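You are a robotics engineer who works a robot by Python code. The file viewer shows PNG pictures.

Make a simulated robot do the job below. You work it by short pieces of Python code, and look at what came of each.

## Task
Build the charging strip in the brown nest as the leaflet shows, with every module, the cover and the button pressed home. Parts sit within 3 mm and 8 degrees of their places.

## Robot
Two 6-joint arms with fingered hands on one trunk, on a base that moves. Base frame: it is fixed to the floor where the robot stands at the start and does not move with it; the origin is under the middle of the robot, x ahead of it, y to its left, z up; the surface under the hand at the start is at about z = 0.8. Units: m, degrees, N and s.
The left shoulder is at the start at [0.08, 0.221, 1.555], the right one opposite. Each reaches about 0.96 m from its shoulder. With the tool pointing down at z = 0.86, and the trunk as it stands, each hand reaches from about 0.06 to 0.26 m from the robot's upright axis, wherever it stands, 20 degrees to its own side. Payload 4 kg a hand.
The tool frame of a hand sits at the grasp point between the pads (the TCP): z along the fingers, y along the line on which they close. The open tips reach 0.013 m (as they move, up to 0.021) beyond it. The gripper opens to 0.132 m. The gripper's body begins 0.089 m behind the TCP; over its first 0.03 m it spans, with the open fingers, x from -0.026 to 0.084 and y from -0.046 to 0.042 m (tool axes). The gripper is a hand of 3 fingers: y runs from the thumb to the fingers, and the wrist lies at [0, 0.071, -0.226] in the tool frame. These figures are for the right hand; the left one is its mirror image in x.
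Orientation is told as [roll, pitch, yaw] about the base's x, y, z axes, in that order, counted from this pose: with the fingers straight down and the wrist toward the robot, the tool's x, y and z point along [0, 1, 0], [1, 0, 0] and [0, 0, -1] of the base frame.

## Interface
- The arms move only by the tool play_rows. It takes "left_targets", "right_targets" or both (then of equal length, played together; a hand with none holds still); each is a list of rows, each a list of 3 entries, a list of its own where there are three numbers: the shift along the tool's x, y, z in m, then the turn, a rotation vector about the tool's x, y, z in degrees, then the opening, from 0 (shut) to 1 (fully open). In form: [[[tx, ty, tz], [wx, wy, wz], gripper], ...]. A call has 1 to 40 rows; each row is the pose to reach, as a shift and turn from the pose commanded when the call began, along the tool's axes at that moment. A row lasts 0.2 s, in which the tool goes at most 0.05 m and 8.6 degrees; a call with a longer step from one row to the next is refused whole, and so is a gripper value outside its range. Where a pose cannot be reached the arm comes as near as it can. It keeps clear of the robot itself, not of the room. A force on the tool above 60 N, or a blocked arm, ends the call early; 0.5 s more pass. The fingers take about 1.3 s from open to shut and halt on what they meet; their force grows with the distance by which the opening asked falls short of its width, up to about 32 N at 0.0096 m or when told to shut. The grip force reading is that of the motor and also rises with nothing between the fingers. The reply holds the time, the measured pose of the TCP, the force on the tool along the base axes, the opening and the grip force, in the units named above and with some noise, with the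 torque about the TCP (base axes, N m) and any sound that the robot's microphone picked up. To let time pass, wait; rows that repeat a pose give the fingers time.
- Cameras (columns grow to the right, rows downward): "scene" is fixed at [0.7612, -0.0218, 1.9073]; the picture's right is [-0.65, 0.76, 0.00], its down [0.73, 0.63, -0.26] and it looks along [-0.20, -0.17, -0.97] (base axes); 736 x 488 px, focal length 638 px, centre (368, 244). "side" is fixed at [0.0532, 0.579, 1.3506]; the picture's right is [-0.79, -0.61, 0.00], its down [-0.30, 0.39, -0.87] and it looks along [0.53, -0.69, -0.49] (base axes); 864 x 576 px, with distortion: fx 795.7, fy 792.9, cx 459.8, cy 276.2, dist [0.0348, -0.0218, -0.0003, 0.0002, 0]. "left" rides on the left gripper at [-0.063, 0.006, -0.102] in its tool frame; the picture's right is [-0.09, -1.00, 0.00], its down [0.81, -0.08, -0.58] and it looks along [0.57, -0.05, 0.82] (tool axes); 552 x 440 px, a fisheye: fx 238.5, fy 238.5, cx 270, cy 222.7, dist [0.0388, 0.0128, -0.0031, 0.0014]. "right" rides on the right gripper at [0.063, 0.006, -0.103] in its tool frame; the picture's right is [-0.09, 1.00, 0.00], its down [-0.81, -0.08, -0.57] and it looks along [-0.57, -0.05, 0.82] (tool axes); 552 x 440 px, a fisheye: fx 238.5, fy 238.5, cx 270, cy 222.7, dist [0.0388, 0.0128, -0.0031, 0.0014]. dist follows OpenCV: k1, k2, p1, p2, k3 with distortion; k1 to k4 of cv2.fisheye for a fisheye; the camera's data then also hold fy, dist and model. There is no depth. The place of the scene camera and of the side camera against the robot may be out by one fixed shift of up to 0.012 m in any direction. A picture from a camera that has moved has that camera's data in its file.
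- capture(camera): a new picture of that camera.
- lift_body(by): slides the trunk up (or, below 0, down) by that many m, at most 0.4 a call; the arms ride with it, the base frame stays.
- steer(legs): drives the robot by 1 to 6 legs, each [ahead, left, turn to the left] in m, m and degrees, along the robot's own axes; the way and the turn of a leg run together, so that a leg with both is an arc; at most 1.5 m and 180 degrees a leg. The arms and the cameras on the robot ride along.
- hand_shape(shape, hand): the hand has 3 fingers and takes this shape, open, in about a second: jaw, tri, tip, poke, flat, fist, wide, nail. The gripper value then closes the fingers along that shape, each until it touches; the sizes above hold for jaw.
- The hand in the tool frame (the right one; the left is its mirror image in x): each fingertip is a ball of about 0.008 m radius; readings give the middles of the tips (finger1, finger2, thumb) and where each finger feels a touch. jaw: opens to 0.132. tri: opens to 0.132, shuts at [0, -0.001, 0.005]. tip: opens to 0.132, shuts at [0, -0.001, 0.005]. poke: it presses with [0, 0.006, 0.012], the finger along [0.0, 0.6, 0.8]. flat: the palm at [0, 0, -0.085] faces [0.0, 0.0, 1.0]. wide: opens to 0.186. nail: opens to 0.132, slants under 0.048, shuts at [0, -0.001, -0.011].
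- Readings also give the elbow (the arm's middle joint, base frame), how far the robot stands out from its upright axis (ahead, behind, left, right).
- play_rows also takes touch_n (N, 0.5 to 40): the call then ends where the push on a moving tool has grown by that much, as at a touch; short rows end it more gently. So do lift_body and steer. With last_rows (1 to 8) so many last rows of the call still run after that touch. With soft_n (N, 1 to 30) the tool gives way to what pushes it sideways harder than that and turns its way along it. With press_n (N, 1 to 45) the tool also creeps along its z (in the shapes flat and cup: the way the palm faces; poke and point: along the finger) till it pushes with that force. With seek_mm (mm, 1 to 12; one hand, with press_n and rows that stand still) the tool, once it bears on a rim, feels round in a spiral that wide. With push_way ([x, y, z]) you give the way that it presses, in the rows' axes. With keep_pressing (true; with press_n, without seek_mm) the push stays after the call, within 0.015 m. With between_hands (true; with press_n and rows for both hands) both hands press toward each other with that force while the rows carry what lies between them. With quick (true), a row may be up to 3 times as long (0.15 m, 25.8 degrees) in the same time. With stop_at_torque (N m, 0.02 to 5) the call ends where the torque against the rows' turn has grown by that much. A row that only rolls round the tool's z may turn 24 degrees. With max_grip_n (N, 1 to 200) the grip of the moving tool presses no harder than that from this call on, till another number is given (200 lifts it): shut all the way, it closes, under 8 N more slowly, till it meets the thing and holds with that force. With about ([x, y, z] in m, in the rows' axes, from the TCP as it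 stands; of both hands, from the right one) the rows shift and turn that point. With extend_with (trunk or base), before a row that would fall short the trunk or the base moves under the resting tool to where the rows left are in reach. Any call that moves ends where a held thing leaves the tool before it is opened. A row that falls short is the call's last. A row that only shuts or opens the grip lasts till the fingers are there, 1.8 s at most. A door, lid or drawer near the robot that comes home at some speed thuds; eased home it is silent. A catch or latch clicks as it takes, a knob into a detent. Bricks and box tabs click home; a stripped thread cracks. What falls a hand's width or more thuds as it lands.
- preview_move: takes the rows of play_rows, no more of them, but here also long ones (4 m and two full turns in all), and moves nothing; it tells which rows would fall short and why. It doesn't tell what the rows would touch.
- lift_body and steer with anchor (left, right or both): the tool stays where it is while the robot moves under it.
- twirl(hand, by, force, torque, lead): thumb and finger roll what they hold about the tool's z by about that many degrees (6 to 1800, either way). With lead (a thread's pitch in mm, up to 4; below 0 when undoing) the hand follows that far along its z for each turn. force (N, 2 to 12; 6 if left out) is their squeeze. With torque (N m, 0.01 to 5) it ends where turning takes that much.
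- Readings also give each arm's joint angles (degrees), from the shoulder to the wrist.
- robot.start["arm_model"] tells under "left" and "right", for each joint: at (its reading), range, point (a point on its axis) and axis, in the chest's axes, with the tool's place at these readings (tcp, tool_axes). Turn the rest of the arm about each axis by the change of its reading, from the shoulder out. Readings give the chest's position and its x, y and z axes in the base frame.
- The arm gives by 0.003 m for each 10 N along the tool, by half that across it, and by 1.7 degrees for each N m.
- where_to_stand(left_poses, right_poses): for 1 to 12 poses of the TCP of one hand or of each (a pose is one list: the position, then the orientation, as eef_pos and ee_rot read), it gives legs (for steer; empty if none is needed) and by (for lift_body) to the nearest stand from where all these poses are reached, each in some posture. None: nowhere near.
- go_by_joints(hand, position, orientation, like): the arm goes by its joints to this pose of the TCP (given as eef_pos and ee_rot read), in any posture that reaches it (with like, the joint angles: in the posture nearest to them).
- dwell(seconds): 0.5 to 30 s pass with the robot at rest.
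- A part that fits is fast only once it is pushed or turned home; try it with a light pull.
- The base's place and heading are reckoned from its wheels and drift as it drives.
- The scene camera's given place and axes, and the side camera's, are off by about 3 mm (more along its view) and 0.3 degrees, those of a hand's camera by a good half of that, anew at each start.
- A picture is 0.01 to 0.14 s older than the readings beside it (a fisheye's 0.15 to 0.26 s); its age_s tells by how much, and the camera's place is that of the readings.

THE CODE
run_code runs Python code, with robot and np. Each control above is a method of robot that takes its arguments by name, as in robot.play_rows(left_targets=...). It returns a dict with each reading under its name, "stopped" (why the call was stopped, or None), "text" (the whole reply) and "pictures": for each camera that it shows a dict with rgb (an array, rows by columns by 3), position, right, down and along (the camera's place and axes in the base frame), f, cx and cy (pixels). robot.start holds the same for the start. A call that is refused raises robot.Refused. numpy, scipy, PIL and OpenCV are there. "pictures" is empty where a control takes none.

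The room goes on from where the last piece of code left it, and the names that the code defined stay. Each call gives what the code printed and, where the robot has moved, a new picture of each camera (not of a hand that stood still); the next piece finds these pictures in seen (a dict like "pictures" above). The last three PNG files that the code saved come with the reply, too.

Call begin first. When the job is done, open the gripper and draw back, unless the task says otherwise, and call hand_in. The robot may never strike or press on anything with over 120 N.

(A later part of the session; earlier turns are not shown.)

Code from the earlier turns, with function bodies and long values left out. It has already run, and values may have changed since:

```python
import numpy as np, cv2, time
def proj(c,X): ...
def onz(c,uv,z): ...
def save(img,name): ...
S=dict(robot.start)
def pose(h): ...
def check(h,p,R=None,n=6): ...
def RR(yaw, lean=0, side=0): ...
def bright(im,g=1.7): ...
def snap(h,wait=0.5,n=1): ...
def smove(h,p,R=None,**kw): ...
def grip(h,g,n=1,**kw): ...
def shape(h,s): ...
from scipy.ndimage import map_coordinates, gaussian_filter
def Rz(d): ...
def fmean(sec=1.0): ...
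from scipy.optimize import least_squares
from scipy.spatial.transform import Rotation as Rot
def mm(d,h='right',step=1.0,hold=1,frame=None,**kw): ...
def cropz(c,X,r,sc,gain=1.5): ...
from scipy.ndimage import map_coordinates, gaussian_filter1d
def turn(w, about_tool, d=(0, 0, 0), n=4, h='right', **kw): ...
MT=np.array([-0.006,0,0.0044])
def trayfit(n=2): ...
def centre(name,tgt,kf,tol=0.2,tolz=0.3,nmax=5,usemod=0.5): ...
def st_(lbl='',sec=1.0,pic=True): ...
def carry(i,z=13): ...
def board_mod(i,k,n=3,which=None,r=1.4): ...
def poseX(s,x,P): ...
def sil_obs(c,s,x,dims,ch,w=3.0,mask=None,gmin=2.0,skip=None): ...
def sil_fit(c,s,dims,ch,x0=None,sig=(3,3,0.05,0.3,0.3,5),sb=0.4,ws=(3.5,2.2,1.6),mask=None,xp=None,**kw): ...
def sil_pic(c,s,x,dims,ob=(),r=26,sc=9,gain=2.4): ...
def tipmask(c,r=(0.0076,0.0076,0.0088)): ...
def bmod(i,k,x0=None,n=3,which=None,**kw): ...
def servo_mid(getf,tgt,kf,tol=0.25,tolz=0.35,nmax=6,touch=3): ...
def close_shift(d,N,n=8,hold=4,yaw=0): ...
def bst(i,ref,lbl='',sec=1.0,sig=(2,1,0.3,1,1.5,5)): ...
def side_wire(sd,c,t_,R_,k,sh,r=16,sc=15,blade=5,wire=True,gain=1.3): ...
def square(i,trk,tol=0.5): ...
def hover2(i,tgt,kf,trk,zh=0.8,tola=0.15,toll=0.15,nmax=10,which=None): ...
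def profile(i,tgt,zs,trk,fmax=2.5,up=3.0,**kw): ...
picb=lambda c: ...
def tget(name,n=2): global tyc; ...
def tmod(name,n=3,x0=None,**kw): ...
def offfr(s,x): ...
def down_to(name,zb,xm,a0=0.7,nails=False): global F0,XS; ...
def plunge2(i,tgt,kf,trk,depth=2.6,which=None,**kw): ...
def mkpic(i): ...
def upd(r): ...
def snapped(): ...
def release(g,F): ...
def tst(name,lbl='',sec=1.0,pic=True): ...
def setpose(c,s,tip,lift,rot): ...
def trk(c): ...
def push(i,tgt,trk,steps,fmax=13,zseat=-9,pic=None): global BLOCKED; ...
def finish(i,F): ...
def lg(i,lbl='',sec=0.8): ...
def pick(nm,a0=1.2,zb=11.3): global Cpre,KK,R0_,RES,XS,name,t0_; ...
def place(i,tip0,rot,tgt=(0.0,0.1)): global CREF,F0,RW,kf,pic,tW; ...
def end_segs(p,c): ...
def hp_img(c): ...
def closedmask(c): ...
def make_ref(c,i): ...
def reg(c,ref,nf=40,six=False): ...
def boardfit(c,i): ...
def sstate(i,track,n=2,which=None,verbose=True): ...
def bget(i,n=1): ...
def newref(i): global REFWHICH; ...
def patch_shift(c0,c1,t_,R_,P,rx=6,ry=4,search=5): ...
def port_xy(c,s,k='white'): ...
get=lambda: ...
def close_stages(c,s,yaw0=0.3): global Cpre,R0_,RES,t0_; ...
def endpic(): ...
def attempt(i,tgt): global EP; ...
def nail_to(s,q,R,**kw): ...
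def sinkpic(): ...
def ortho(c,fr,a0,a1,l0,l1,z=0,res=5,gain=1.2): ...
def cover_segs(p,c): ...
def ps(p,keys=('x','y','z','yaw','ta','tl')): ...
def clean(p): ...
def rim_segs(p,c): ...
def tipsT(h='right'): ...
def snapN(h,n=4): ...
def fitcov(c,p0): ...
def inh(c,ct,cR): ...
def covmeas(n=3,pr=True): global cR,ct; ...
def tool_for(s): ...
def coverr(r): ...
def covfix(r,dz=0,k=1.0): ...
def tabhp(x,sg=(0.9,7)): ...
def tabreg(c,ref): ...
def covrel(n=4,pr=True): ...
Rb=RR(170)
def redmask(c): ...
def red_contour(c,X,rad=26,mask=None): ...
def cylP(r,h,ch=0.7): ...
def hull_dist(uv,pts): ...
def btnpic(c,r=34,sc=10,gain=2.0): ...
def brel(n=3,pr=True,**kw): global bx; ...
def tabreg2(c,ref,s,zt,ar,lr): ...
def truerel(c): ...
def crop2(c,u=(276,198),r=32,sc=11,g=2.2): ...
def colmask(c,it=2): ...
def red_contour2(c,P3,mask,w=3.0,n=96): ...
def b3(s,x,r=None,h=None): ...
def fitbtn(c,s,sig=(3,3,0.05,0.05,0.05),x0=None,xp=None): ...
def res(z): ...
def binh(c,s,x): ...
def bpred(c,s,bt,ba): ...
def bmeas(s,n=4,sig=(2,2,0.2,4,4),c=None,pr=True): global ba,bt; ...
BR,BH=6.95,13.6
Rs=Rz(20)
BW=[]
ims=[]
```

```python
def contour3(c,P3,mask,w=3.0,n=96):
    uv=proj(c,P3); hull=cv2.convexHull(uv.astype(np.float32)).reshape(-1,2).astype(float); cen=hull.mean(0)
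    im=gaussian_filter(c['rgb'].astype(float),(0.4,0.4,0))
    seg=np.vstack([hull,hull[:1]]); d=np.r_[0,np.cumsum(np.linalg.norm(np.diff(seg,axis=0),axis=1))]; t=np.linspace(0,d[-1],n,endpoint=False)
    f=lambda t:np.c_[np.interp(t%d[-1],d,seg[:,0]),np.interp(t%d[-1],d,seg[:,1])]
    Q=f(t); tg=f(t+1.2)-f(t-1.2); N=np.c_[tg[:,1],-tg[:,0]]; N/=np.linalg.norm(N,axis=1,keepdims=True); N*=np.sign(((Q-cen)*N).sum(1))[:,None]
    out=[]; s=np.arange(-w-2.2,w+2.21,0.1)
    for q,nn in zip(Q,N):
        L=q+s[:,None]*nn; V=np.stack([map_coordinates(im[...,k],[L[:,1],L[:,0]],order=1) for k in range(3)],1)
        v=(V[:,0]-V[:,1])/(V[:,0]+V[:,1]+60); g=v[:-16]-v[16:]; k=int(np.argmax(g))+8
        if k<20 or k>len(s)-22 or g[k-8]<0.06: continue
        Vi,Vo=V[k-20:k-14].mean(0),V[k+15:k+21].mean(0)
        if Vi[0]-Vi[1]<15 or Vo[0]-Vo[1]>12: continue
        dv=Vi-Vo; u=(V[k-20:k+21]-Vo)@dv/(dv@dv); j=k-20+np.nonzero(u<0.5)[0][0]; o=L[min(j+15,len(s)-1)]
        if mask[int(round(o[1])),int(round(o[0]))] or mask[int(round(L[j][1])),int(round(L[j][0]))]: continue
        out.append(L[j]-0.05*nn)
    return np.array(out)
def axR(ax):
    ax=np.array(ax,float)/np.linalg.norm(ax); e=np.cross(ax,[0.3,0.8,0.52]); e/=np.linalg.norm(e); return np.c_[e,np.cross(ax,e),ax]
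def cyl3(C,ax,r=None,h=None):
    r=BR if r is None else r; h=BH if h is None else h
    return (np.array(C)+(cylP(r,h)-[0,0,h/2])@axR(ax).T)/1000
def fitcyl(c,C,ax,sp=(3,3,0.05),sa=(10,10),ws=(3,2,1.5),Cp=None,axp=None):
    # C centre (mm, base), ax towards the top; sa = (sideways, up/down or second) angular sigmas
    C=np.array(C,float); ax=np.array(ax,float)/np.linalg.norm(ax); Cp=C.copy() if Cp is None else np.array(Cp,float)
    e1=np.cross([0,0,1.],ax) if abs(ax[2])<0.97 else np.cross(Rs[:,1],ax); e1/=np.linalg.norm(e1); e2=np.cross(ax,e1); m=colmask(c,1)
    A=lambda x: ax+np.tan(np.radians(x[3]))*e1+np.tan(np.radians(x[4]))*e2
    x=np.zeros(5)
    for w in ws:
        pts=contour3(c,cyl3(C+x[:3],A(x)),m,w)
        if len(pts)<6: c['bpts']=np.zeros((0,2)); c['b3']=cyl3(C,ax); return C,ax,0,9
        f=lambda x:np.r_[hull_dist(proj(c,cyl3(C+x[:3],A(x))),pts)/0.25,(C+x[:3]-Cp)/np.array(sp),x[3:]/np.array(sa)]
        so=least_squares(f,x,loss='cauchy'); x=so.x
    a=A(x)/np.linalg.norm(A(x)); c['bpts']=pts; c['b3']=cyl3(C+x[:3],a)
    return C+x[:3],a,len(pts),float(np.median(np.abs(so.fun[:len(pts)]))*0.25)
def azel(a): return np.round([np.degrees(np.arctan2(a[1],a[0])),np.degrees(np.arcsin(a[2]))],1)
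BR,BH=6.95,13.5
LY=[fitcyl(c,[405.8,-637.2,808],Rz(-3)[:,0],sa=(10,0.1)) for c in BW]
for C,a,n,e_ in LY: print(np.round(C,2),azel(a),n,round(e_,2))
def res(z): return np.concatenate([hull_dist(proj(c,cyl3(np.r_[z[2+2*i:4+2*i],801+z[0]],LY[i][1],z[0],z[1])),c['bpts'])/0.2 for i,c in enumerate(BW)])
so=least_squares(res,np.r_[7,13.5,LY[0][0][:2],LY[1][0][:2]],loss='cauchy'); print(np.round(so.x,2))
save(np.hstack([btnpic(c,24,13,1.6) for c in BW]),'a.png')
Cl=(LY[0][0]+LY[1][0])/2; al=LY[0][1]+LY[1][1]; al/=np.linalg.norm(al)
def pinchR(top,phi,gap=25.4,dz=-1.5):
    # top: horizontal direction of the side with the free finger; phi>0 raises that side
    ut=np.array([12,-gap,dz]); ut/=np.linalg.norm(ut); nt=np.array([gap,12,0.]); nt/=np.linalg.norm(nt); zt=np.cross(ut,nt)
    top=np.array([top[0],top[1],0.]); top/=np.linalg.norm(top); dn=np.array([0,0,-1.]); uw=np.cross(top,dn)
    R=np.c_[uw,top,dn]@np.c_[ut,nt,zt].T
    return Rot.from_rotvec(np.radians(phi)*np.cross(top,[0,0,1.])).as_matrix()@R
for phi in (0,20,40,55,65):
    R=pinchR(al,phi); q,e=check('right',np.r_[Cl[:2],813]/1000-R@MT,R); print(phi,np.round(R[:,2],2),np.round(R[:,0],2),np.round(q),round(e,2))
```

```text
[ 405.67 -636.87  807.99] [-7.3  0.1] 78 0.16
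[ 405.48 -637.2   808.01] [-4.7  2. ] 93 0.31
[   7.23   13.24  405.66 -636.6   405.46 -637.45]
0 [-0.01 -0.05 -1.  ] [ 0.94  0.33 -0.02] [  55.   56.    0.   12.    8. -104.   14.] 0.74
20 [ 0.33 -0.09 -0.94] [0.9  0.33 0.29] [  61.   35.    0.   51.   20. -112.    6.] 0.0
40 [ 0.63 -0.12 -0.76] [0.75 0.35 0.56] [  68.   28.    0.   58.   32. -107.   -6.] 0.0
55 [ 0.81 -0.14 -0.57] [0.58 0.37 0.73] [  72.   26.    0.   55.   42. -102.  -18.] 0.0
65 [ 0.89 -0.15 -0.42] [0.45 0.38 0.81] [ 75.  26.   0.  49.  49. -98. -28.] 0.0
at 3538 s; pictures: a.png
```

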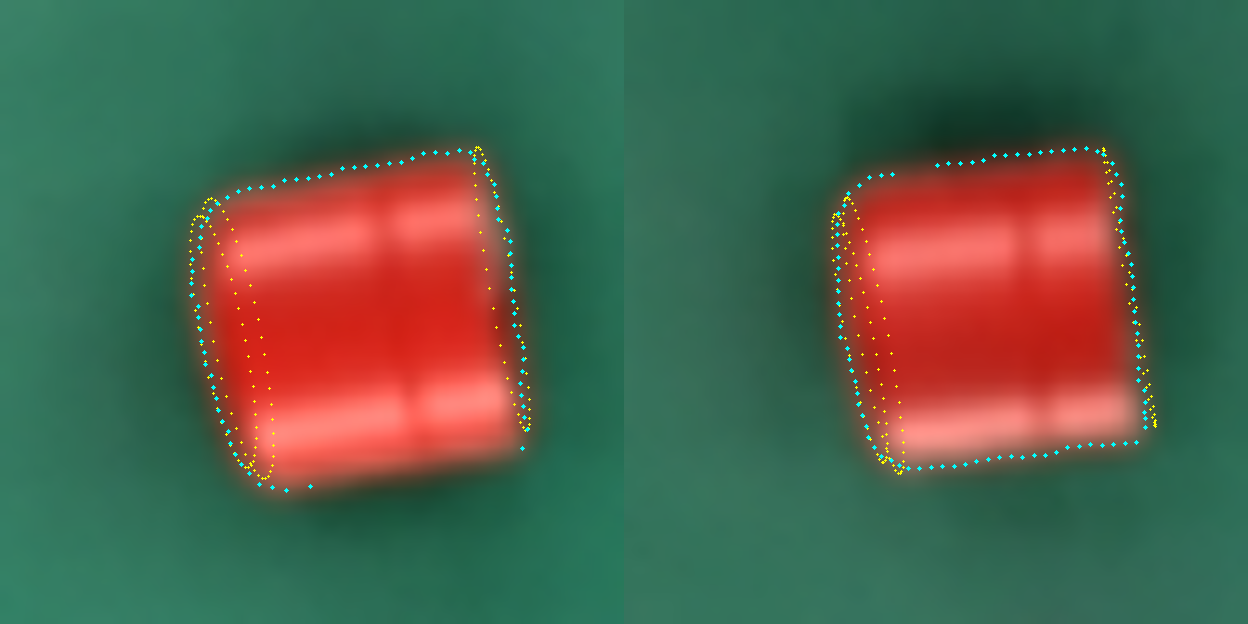

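```python
smove('right',np.array([0.41,-0.50,0.90]),RR(200),step=0.03)
r_=upd(robot.steer(legs=[[0,-0.10,0]])); print(r_['stopped'],S['chest position'],np.round(pose('right')[0],4))
Rs=Rz(-5.5); al=Rs[:,0]
R=pinchR(al,0)
smove('right',np.array([0.40,-0.53,0.87]),R,step=0.03); print(np.round(S['right_joint angles']))
for sname,zt in (('nail',-0.011),('tip',0.0044)):
    shape('right',sname); grip('right',0.09,n=2,max_grip_n=6); F0=fmean()
    M=np.array([-0.006,0,zt]); smove('right',np.array([0.40,-0.53,0.801+0.020])-R@M,R,step=0.01)
    mm([0,0,-14],step=0.5,touch_n=1.5)
    for i in range(4):
        F=fmean(0.6)-F0; p,Rc=pose('right'); T_=np.array(S['right_fingertips']); tz=[(p+Rc@t)[2]*1000 for t in T_]
        print(sname,'F',np.round(F,1),'ball z',np.round(tz,1),'touch-ball',[None if t is None else np.round((np.array(t)-b)*1000,1).tolist() for t,b in zip(S.get('right_touch') or [None]*3,T_)])
        if F[2]>4: break
        mm([0,0,-0.8],step=0.4)
    mm([0,0,35],step=5)
```

```text
None [0.0065, -0.0362, 1.3911] [ 0.4071 -0.5996  0.9009]
Traceback (most recent call last):
  File "code347", line 5, in <module>
    smove('right',np.array([0.40,-0.53,0.87]),R,step=0.03); print(np.round(S['right_joint angles']))
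    ~~~~~^^^^^^^^^^^^^^^^^^^^^^^^^^^^^^^^^^^^^^^^^^^^^^^^^
  File "code16", line 18, in smove
    if 'every row is in reach' not in t: raise RuntimeError('unreachable %s %s %s'%(q,e,t))
                                         ^^^^^^^^^^^^^^^^^^^^^^^^^^^^^^^^^^^^^^^^^^^^^^^^^^
RuntimeError: unreachable [  40.3    1.7    0.   103.8   19.8 -115.    40.6] 74.90286491830558 right hand would fall short: row 7, 8, 9, 10, 11, 12, 13, 14, 15 (row 7: joint 5 at its end (1 is at the shoulder); short by 0.005 m and 6.0 degrees; the last pose is in reach with the trunk moved by 0.15 m; with extend_with the robot looks for a place from which the rows are in reach)
right fingertips at the last pose, as now bent (base frame): [[0.425, -0.566, 0.866], [0.403, -0.575, 0.867], [0.386, -0.492, 0.863]]
at 3542 s; pictures: scene, right, left, side
```

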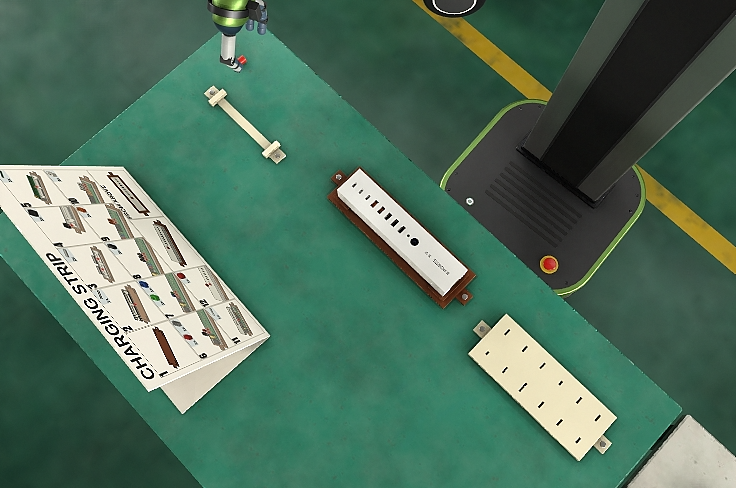

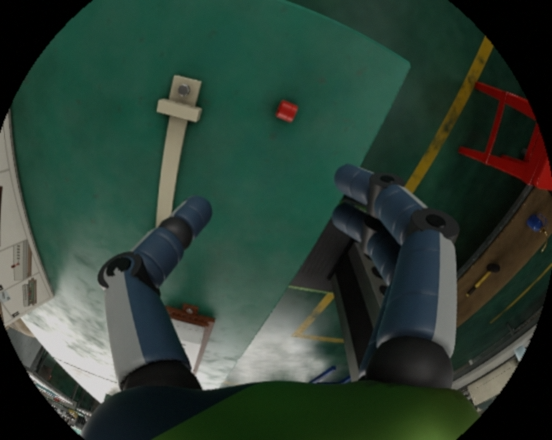

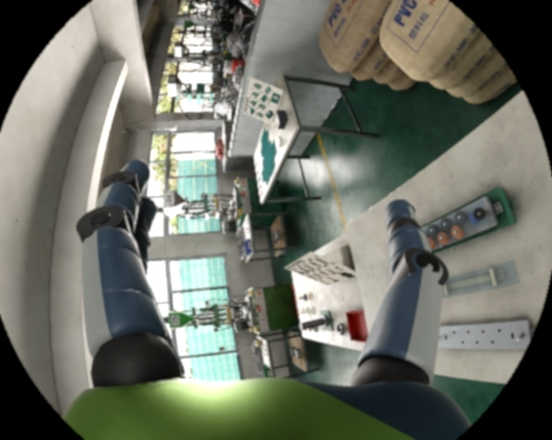

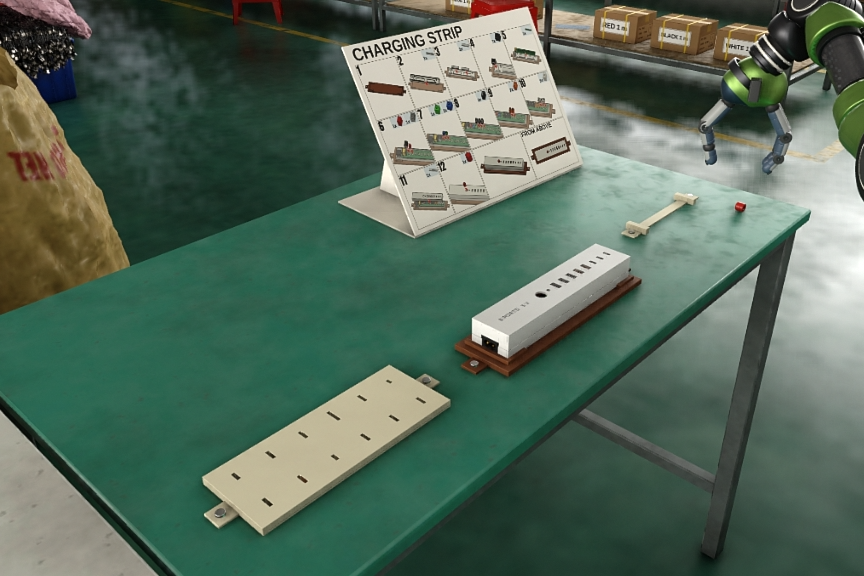

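```python
print([ (np.round(j['range']).tolist()) for j in robot.start['arm_model']['right']['joints']] if 'joints' in robot.start['arm_model']['right'] else robot.start['arm_model']['right'].keys())
Pb=np.array([0.404,-0.638,0.812])
for dx,dy,dz in [(0,0,0),(0,0,0.06),(0,-0.1,0.06),(0,-0.1,0.12),(0,-0.2,0.12),(-0.1,-0.2,0.06),(-0.1,-0.3,0.06),(-0.1,-0.3,0.12)]:
    o=[]
    for phi,up in ((0,0.05),(0,0),(20,0),(40,0),(65,0),(65,0.05)):
        R=pinchR(al,phi); q,e=check('right',Pb+[0,0,up]-R@MT-[dx,dy,dz],R); o.append('%d/%d/%d(%.0f)'%(q[3],q[5],q[6],e))
    print((dx,dy,dz),' '.join(o))
```

```text
dict_keys(['at', 'range', 'point', 'axis', 'slides', 'tcp', 'tool_axes'])
(0, 0, 0) 81/-115/29(70) 24/-115/22(37) 78/-115/15(15) 81/-110/1(0) 74/-100/-20(0) 84/-106/-13(0)
(0, 0, 0.06) 32/-115/22(32) 45/-113/21(4) 64/-109/10(0) 68/-101/-4(0) 58/-93/-29(0) 71/-99/-21(0)
(0, -0.1, 0.06) 86/-115/37(45) 71/-115/33(18) 83/-111/20(0) 86/-100/3(0) 77/-91/-24(0) 88/-97/-17(0)
(0, -0.1, 0.12) 68/-115/32(11) 54/-108/28(0) 70/-101/15(0) 73/-92/-2(0) 60/-84/-33(0) 75/-90/-25(0)
(0, -0.2, 0.12) 82/-115/44(10) 70/-109/39(0) 83/-98/25(0) 86/-86/5(0) 74/-78/-28(0) 87/-83/-21(0)
(-0.1, -0.2, 0.06) 74/-115/53(18) 62/-111/47(0) 80/-101/37(0) 87/-87/21(0) 81/-71/-9(0) 92/-76/-2(0)
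(-0.1, -0.3, 0.06) 82/-115/64(6) 72/-109/59(0) 88/-96/48(0) 94/-78/32(0) 88/-57/-1(0) 99/-62/6(0)
(-0.1, -0.3, 0.12) 70/-107/58(0) 57/-99/53(0) 76/-87/43(0) 82/-70/26(0) 73/-52/-12(0) 86/-56/-2(0)
at 3542 s; pictures: none, as the robot has not moved
```

```python
c=snap('right',0.5,3)
for uv in [(465,153),(478,88),(420,190),(487,40),(460,265),(450,318)]: print(uv,np.round(onz(c,np.array(uv,float),0.0),2))
print({k:S[k] for k in S if 'stand' in k or 'base' in k})
A,B=np.meshgrid(np.arange(-1.0,0.6,0.002),np.arange(0.1,-1.5,-0.002)); uv=proj(c,np.c_[A.ravel(),B.ravel(),np.zeros(A.size)]).reshape(A.shape+(2,)).astype(np.float32)
im=np.ascontiguousarray(bright(cv2.remap(c['rgb'],uv[...,0],uv[...,1],cv2.INTER_LINEAR),2.2))
cv2.circle(im,(int((-0.09+1)/0.002),int((0.1+0.336)/0.002)),int(0.33/0.002),(255,255,0),2)
save(im,'a.png')
```

```text
(465, 153) [-0.63 -0.66  0.  ]
(478, 88) [-0.52 -0.99  0.  ]
(420, 190) [-0.47 -0.38  0.  ]
(487, 40) [-0.47 -1.22  0.  ]
(460, 265) [-1.24  0.04  0.  ]
(450, 318) [-1.82  0.71  0.  ]
{'stands out': [0.867, 0.29, 0.695, 0.641]}
at 3543 s; pictures: scene, side, a.png
```

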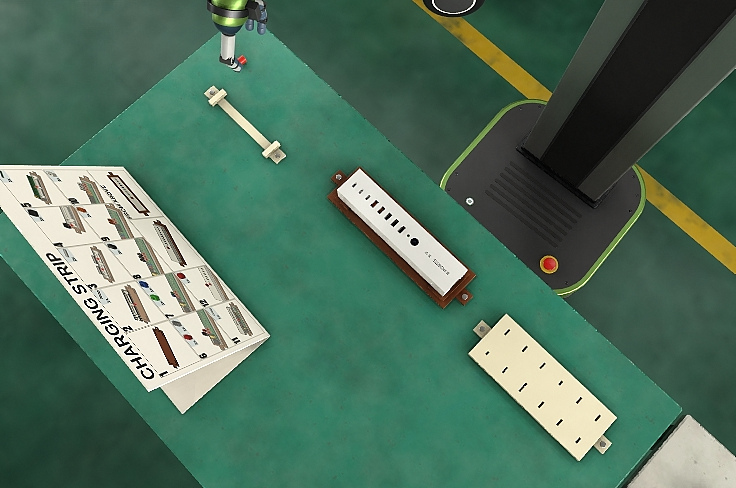

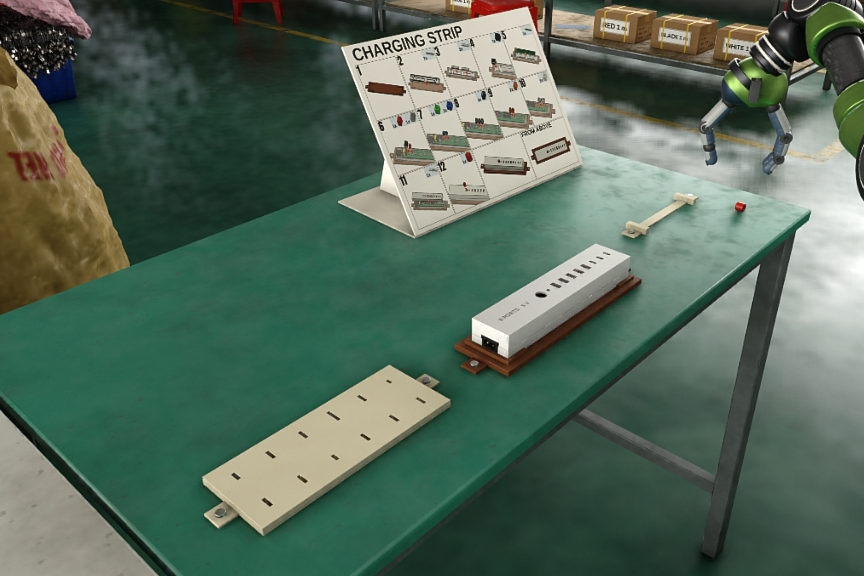

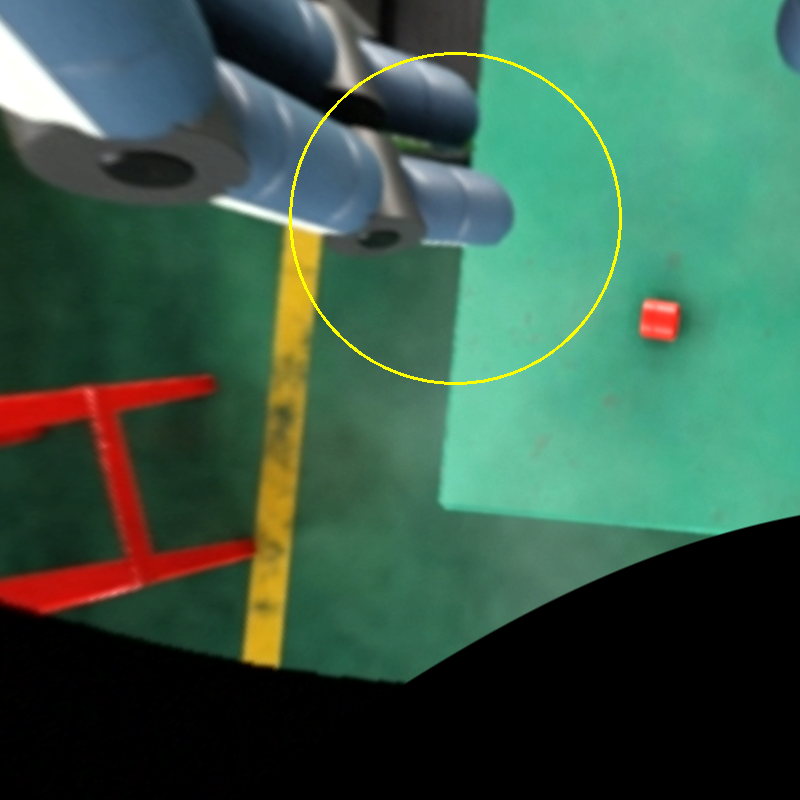

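```python
print(np.round(S['left_eef_pos'],3))
r_=upd(robot.lift_body(by=0.12)); print(r_['stopped'])
r_=upd(robot.steer(legs=[[-0.07,-0.30,0]])); print(r_['stopped'],S['chest position'],np.round(pose('right')[0],4),np.round(S['right_joint angles']))
smove('right',np.array([0.42,-0.66,0.95]),RR(215),step=0.03); print(np.round(S['right_joint angles']))
R=pinchR(al,0)
for z in (0.90,0.87,0.84,0.812): print(z,check('right',np.array([0.41,-0.58,z]),R))
```

```text
[0.847 0.602 1.406]
None
None [-0.0704, -0.3368, 1.5105] [ 0.3267 -0.9019  1.0214] [ 53.  12.   0. 100.  39. -97. 116.]
[ 20.   1.   0. 102.  33. -79. 125.]
0.9 (array([   7.6,    9.3,    0. ,   84.4,   33.9, -111.1,   68.9]), 1.4134037086945067e-11)
0.87 (array([   7.6,    9.7,    0. ,   78.8,   33. , -106.8,   65.9]), 4.2257779624721116e-13)
0.84 (array([   7.6,   10.6,    0. ,   72.5,   32.2, -102.3,   63. ]), 3.5774493758824667e-13)
0.812 (array([  7.6,  12. ,   0. ,  65.8,  31.7, -97.8,  60.1]), 4.417568425893697e-13)
at 3550 s; pictures: scene, right, left, side
```

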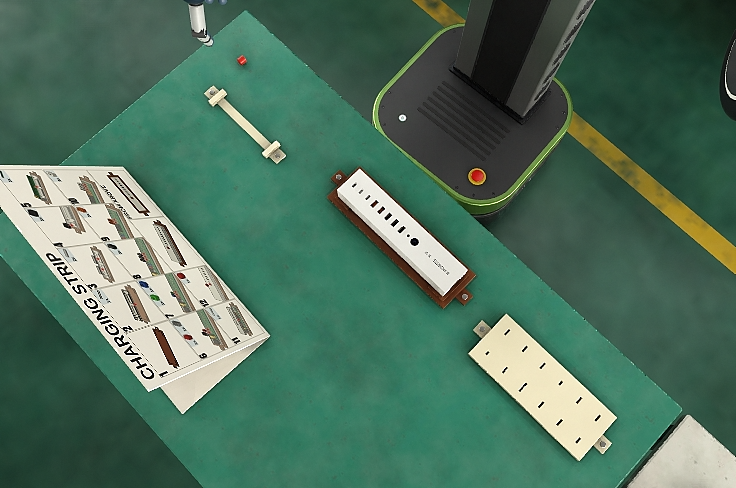

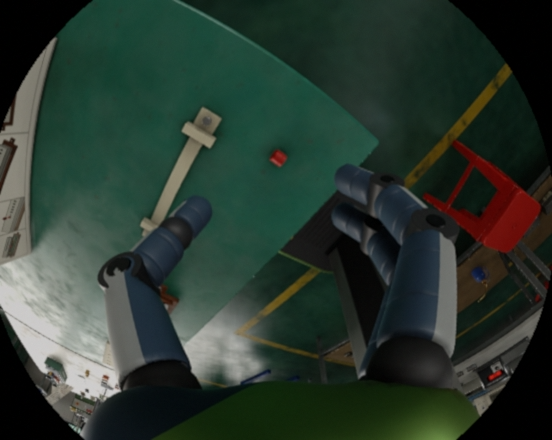

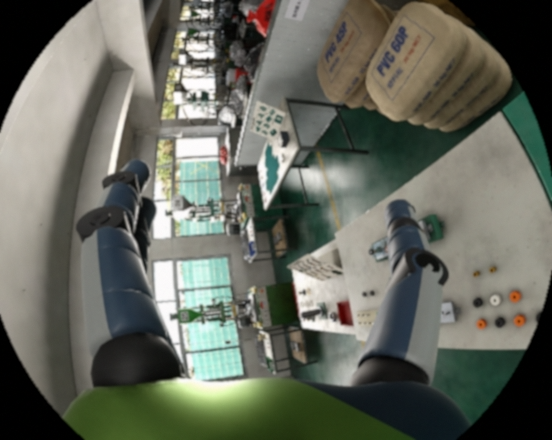

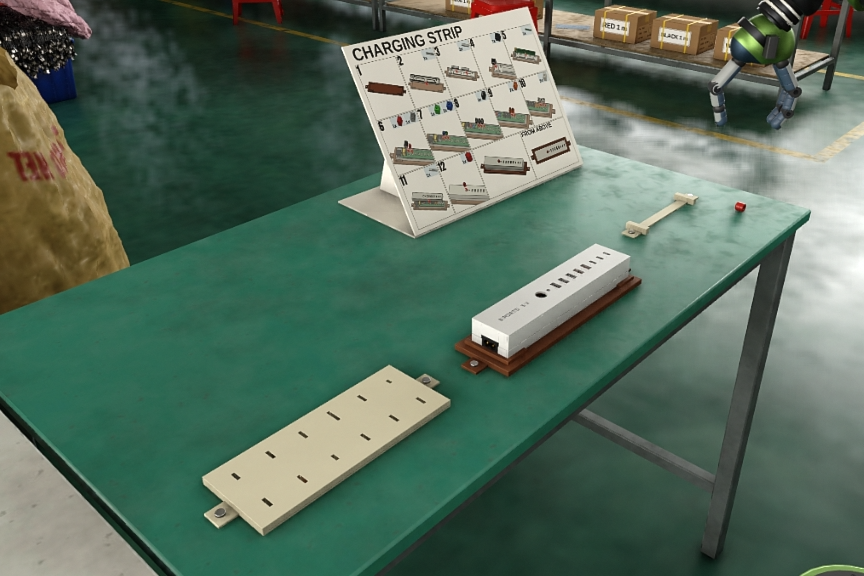

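```python
smove('right',np.array([0.41,-0.555,0.88]),R,step=0.03); print(np.round(S['right_joint angles']))
c=snap('right',0.5,3); m=redmask(c); u=proj(c,np.array([0.40,-0.638,0.808])); yy,xx=np.nonzero(m); k=np.hypot(xx-u[0],yy-u[1])<50
Xb=np.ravel(onz(c,np.array([xx[k].mean(),yy[k].mean()]),0.808)); print('button',np.round(Xb,4))
P0=Xb+[0.005,0.08,0]; P0[2]=0.821
for sname,zt in (('nail',-0.011),('tip',0.0044)):
    shape('right',sname); grip('right',0.08,n=2,max_grip_n=6); F0=fmean()
    M=np.array([-0.006,0,zt]); smove('right',P0+[0,0,0.01]-R@M,R,step=0.01)
    mm([0,0,-12],step=1.5,touch_n=1.5); mm([0,0,-11],step=0.5,touch_n=1.5)
    for i in range(5):
        F=fmean(0.6)-F0; p,Rc=pose('right'); T_=np.array(S['right_fingertips']); tz=[(p+Rc@t)[2]*1000 for t in T_]
        print(sname,'F',np.round(F,1),'ball z',np.round(tz,1),'touch-ball',[None if t is None else np.round((np.array(t)-b)*1000,1).tolist() for t,b in zip(S.get('right_touch') or [None]*3,T_)])
        if F[2]>4: break
        mm([0,0,-0.8],step=0.4)
    mm([0,0,38],step=5)
```

```text
[   4.    9.    0.   82.   34. -106.   69.]
code351:3: RuntimeWarning: Mean of empty slice.
  Xb=np.ravel(onz(c,np.array([xx[k].mean(),yy[k].mean()]),0.808)); print('button',np.round(Xb,4))
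numpy/_core/_methods.py:144: RuntimeWarning: invalid value encountered in scalar divide
  ret = ret.dtype.type(ret / rcount)
button [nan nan nan]
Traceback (most recent call last):
  File "code351", line 7, in <module>
    M=np.array([-0.006,0,zt]); smove('right',P0+[0,0,0.01]-R@M,R,step=0.01)
                               ~~~~~^^^^^^^^^^^^^^^^^^^^^^^^^^^^^^^^^^^^^^^
  File "code16", line 15, in smove
    q,e=check(h,p,R)
        ~~~~~^^^^^^^
ValueError: Residuals are not finite in the initial point.
at 3559 s; pictures: scene, right, side
```

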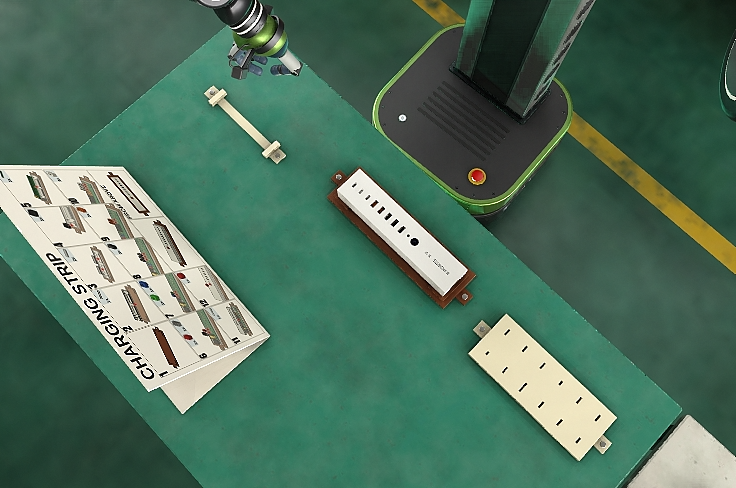

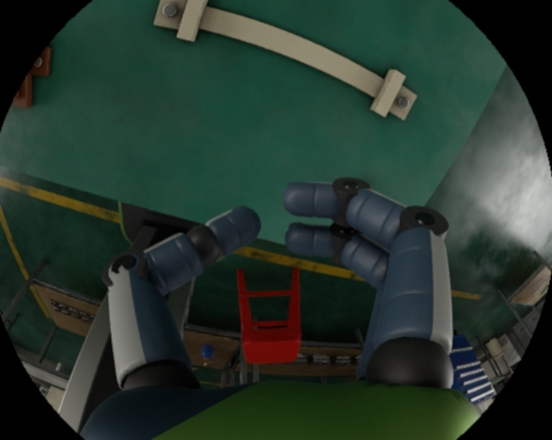

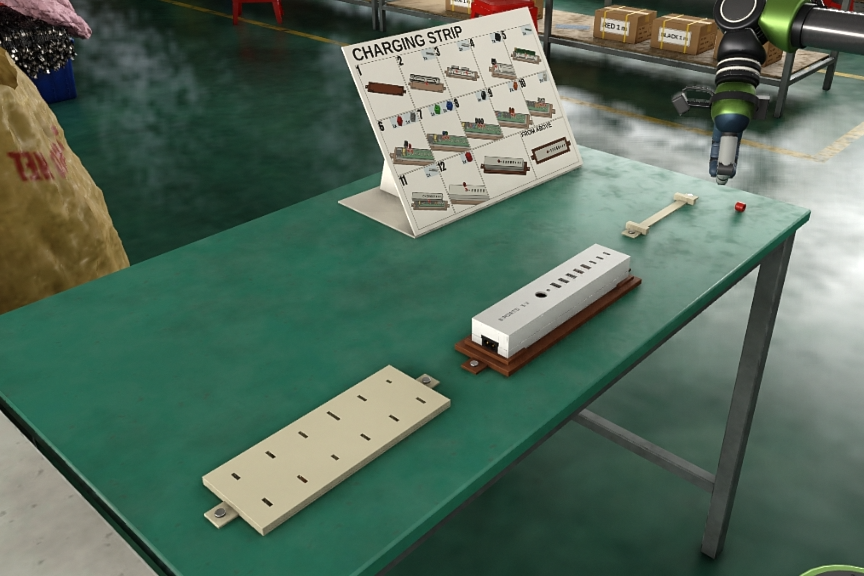

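```python
P0=np.array([0.41,-0.548,0.821])
for sname,zt in (('nail',-0.011),('tip',0.0044)):
    if sname!='nail': shape('right',sname); grip('right',0.08,n=2,max_grip_n=6)
    F0=fmean()
    M=np.array([-0.006,0,zt]); smove('right',P0+[0,0,0.01]-R@M,R,step=0.006,touch_n=2)
    mm([0,0,-12],step=1.5,touch_n=1.5); mm([0,0,-11],step=0.5,touch_n=1.5)
    for i in range(5):
        F=fmean(0.6)-F0; p,Rc=pose('right'); T_=np.array(S['right_fingertips']); tz=[(p+Rc@t)[2]*1000 for t in T_]
        print(sname,'F',np.round(F,1),'ball z',np.round(tz,1),'touch-ball',[None if t is None else np.round((np.array(t)-b)*1000,1).tolist() for t,b in zip(S.get('right_touch') or [None]*3,T_)])
        if F[2]>4: break
        mm([0,0,-0.8],step=0.4)
    mm([0,0,38],step=5); mm([0,0,30],step=8)
```

```text
nail F [ 0.5  0.  -0.1] ball z [809.8 811.5 811.6] touch-ball [None, None, None]
nail F [-0.2 -0.6  1.8] ball z [809.4 811.1 811.2] touch-ball [None, None, [6.2, 2.1, 10.9]]
nail F [0.5 0.7 3.6] ball z [809.4 811.  811.1] touch-ball [None, None, [5.2, 2.0, 10.6]]
nail F [0.3 1.4 6.7] ball z [809.4 811.  811.3] touch-ball [None, None, [5.3, 1.4, 10.8]]
tip F [0.2 0.3 1.6] ball z [811.9 811.3 811.4] touch-ball [None, None, [4.8, -1.7, 11.5]]
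tip F [-0.2 -0.6  2.7] ball z [811.6 811.  811.1] touch-ball [None, None, [5.8, -1.2, 10.5]]
tip F [-0.2 -0.7  3.8] ball z [812.5 811.9 810.8] touch-ball [None, None, [4.3, -1.5, 10.0]]
tip F [-0.7 -0.5  5.5] ball z [811.4 810.7 810.1] touch-ball [None, None, [5.8, -1.3, 9.4]]
at 3599 s; pictures: scene, right, side
```

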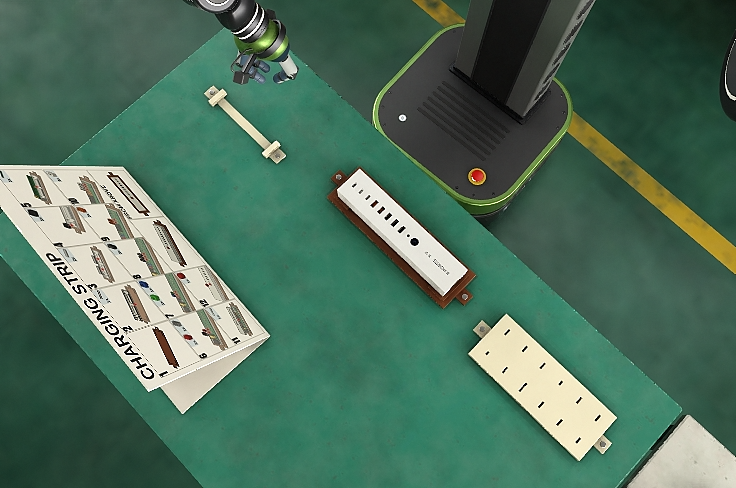

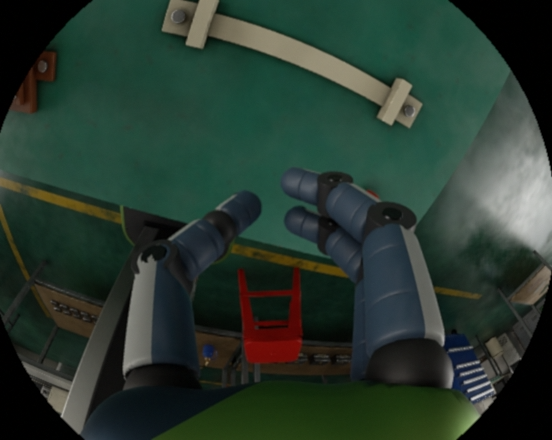

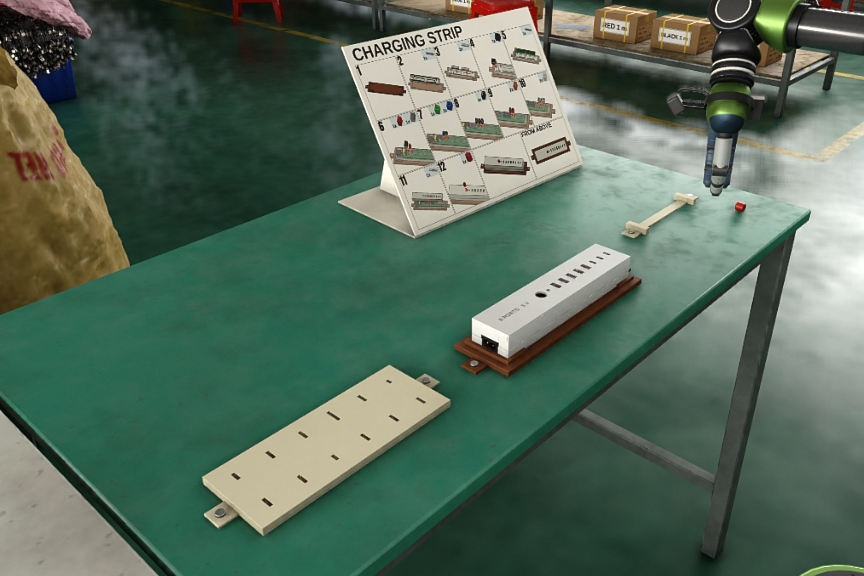

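```python
shape('right','jaw'); grip('right',0.16,n=2,max_grip_n=6)
R=pinchR(al,0,dz=-0.2)
smove('right',np.array([0.404,-0.640,0.85])-R@MT,R,step=0.02)
c=snap('right',0.6,4); m=redmask(c); u=proj(c,np.array([0.40,-0.638,0.808])); yy,xx=np.nonzero(m); k=np.hypot(xx-u[0],yy-u[1])<45
Xb=np.ravel(onz(c,np.array([xx[k].mean(),yy[k].mean()]),0.808)); print('button',np.round(Xb,4),k.sum())
BR,BH=7.1,13.2
Cl,a_,n,e_=fitcyl(c,Xb*1000,al,sa=(10,0.1)); print(np.round(Cl,2),azel(a_),n,round(e_,2))
save(btnpic(c,40,10,1.8),'a.png')
```

```text
button [ 0.3996 -0.6464  0.808 ] 457
[ 399.71 -646.32  808.  ] [-5.1 -0. ] 90 0.16
at 3606 s; pictures: scene, right, side, a.png
```

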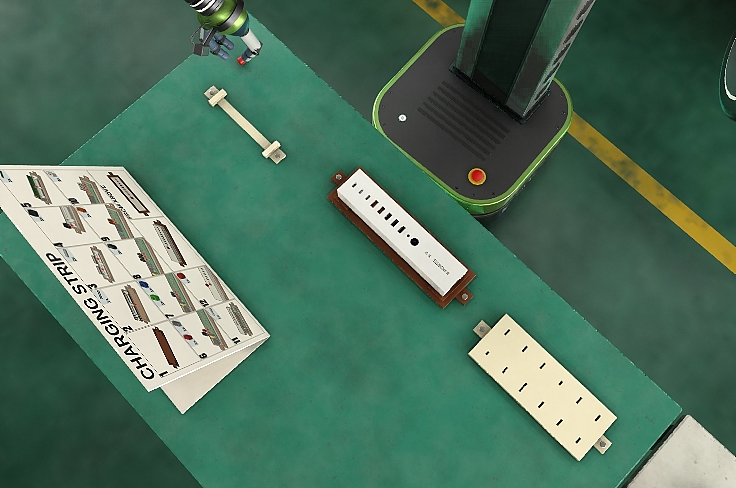

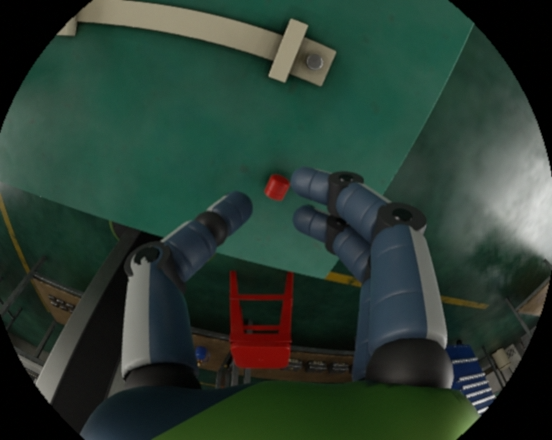

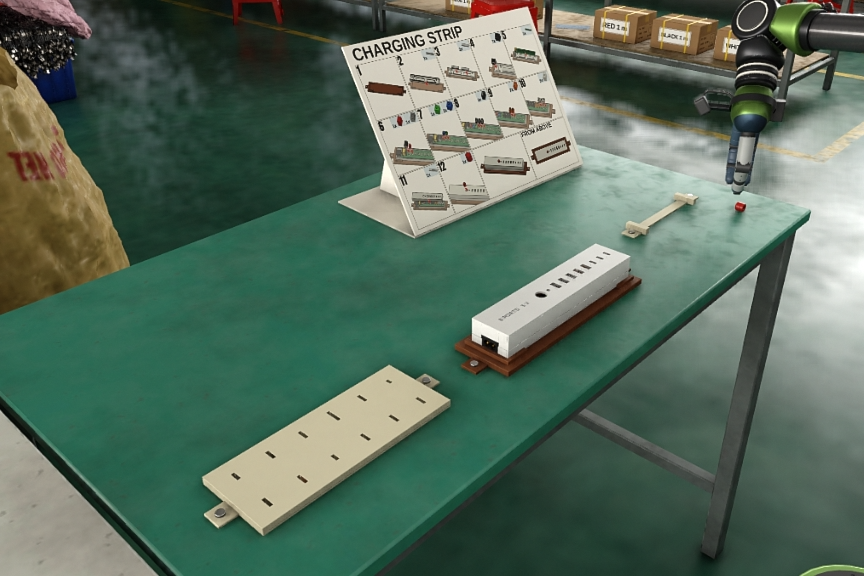

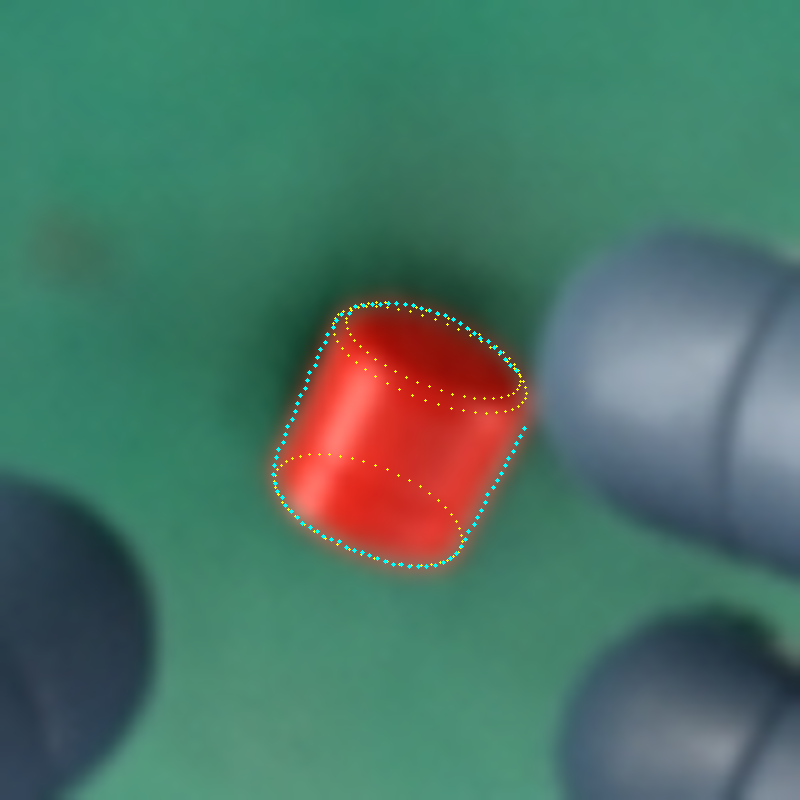

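```python
F0=fmean(); al=a_*[1,1,0]; al/=np.linalg.norm(al); Rs=Rz(azel(al)[0])
def lrel(n=3,pr=True,sp=(3,3,0.05),sa=(10,0.1),z=808):
    global Cl,al_
    c=snap('right',0.5,n); C0=Cl.copy()
    if z: C0[2]=z
    Cl,al_,n_,e_=fitcyl(c,C0,al_,sp=sp,sa=sa); q=Rs.T@((c['tp']+c['tR']@MT)*1000-Cl); F=Rs.T@(fmean(0.6)-F0)
    if pr: print('btn',np.round(Cl,1),azel(al_),n_,round(e_,2),'mid rel',np.round(q,2),'F',np.round(F,1),S.get('right_touch'),S['right_opening'])
    return c,q,F
al_=al.copy(); tg=np.array([0.7,0.8])
q=Rs.T@((c['tp']+c['tR']@MT)*1000-Cl)
mm([tg[0]-q[0],tg[1]-q[1],-20],step=3,touch_n=2); c,q,F=lrel()
mm([0.8*(tg[0]-q[0]),0.8*(tg[1]-q[1]),6-q[2]],step=1.2,touch_n=1.5); c,q,F=lrel()
for i in range(8):
    mm([0.4*(tg[0]-q[0]),0.4*(tg[1]-q[1]),-1.0 if q[2]>4.5 else -0.5],step=0.35); c,q,F=lrel(2)
    if F[2]>0.7: break
save(btnpic(c,44,9,1.8),'a.png')
```

```text
btn [ 400.6 -647.4  808. ] [-6.1 -0. ] 96 0.16 mid rel [ 0.29  1.47 21.31] F [ 0.  -0.1 -0.6] None 0.0196
btn [ 399.9 -648.2  803.8] [-6.2 -0. ] 96 0.15 mid rel [2.03 1.73 8.53] F [-0.   0.1 -0.1] None 0.0196
btn [ 400.1 -647.3  805.2] [-8.1 -0. ] 96 0.14 mid rel [1.23 0.92 7.49] F [-0.1  0.1  0.1] None 0.0196
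btn [ 399.8 -647.4  805.7] [-8.1 -0. ] 96 0.14 mid rel [0.9  1.43 5.95] F [-0.3 -0.   0.2] None 0.0196
btn [ 399.4 -646.9  806.4] [-8.6 -0. ] 96 0.16 mid rel [0.65 0.65 4.64] F [ 0.2 -0.3  0. ] None 0.0226
btn [ 399.8 -646.6  805.3] [-8.5 -0. ] 96 0.13 mid rel [1.15 0.79 4.22] F [-0.5  0.1  2.6] [None, None, [0.002, -0.021, 0.014]] 0.0221
at 3623 s; pictures: scene, right, side, a.png
```

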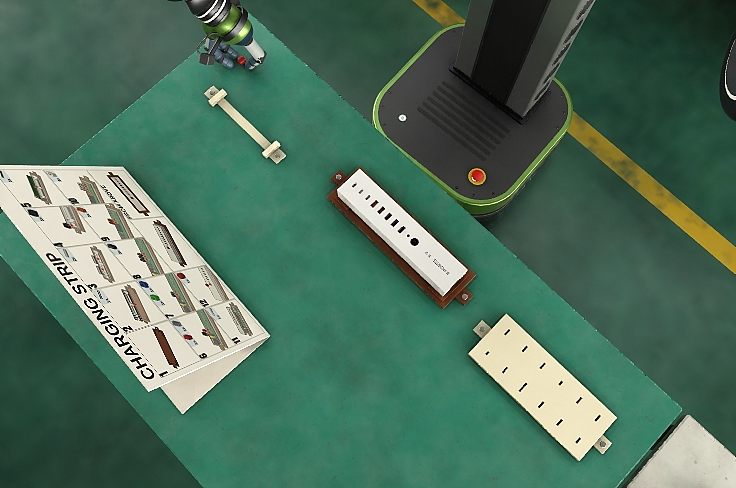

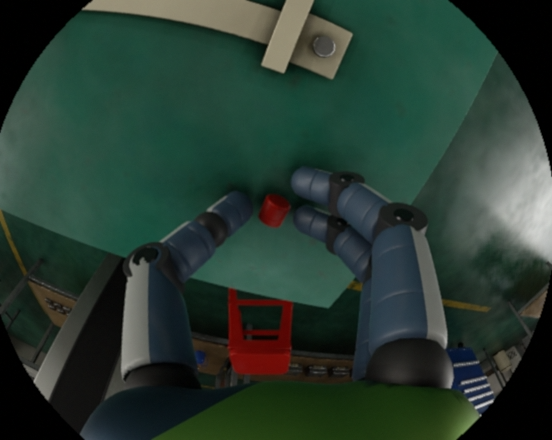

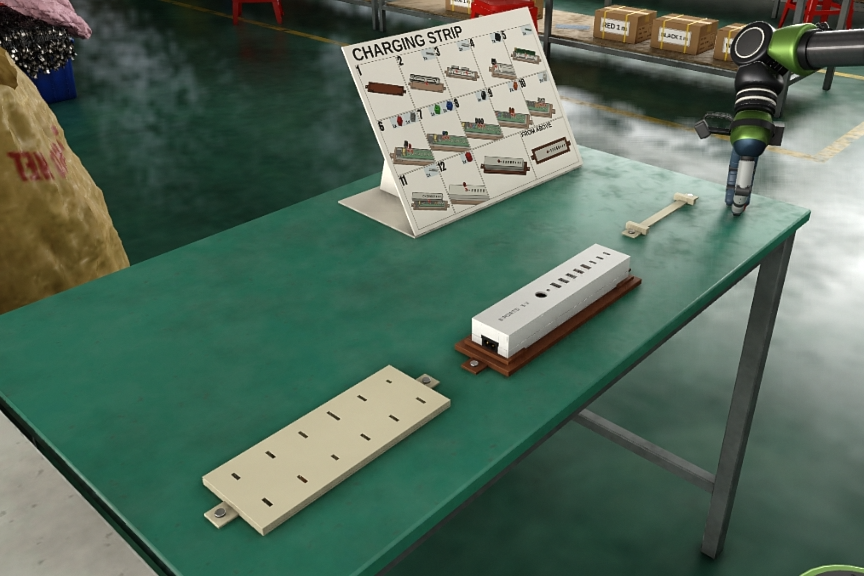

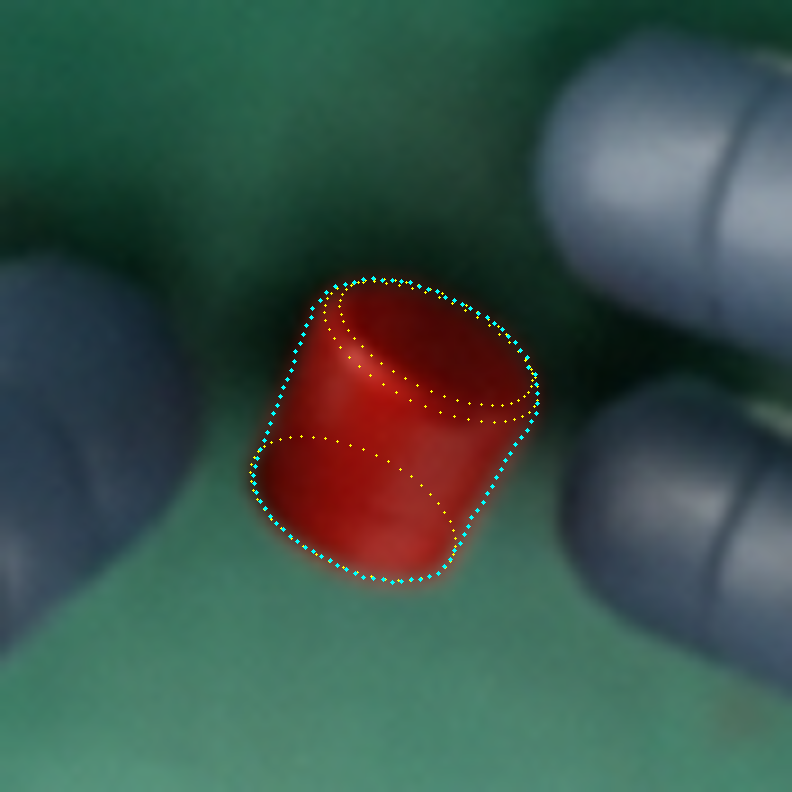

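```python
def rob(r): return np.sign(r)*np.sqrt(np.log1p(r*r))
def fitcyl(c,C,ax,sp=(3,3,0.05),sa=(10,10),ws=(3,2,1.5),Cp=None,sb=0.3):
    C=np.array(C,float); ax=np.array(ax,float)/np.linalg.norm(ax); Cp=C.copy() if Cp is None else np.array(Cp,float)
    e1=np.cross([0,0,1.],ax) if abs(ax[2])<0.97 else np.cross(Rs[:,1],ax); e1/=np.linalg.norm(e1); e2=np.cross(ax,e1); m=colmask(c,1)
    A=lambda x: ax+np.tan(np.radians(x[3]))*e1+np.tan(np.radians(x[4]))*e2
    x=np.zeros(6)
    for w in ws:
        pts=contour3(c,cyl3(C+x[:3],A(x)),m,w)
        if len(pts)<6: c['bpts']=np.zeros((0,2)); c['b3']=cyl3(C,ax); return C,ax,0,9
        f=lambda x:np.r_[0.6*rob((hull_dist(proj(c,cyl3(C+x[:3],A(x))),pts)-x[5])/0.3),(C+x[:3]-Cp)/np.array(sp),x[3:5]/np.array(sa),x[5]/sb]
        so=least_squares(f,x); x=so.x
    a=A(x)/np.linalg.norm(A(x)); c['bpts']=pts; c['b3']=cyl3(C+x[:3],a); c['bias']=x[5]
    return C+x[:3],a,len(pts),float(np.median(np.abs(hull_dist(proj(c,c['b3']),pts)-x[5])))
BR,BH=7.0,13.1
ZB=(c['tp']+c['tR']@MT)[2]*1000-2.7; print('axis z',ZB)
turn([0,0,-1.5],MT,d=[0,0,0.8],n=3); c,q,F=lrel(3,z=ZB); print(c['bias'])
grip('right',0.11,n=2,max_grip_n=3); c,q,F=lrel(3,z=ZB); print(np.round(np.array(S['right_fingertips'])*1000,1).tolist())
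save(btnpic(c,44,9,2.0),'a.png')
```

```text
axis z 806.8101308019234
btn [ 399.5 -646.4  806.8] [-10.  -0.] 94 0.12 mid rel [-0.09  0.92  4.02] F [-0.6 -0.9  1.6] [None, None, [0.0033, -0.0221, 0.0155]] 0.0214
0.06899010783046114
btn [ 399.6 -648.4  806.8] [-5.8 -0. ] 83 0.19 mid rel [-0.07  1.62  3.22] F [ 0.4 -0.9  1.3] [None, None, [0.0017, -0.0182, 0.0144]] 0.0152
[[11.4, 15.1, 4.9], [-12.0, 14.7, 5.0], [-0.6, -16.6, 4.3]]
at 3628 s; pictures: scene, right, side, a.png
```

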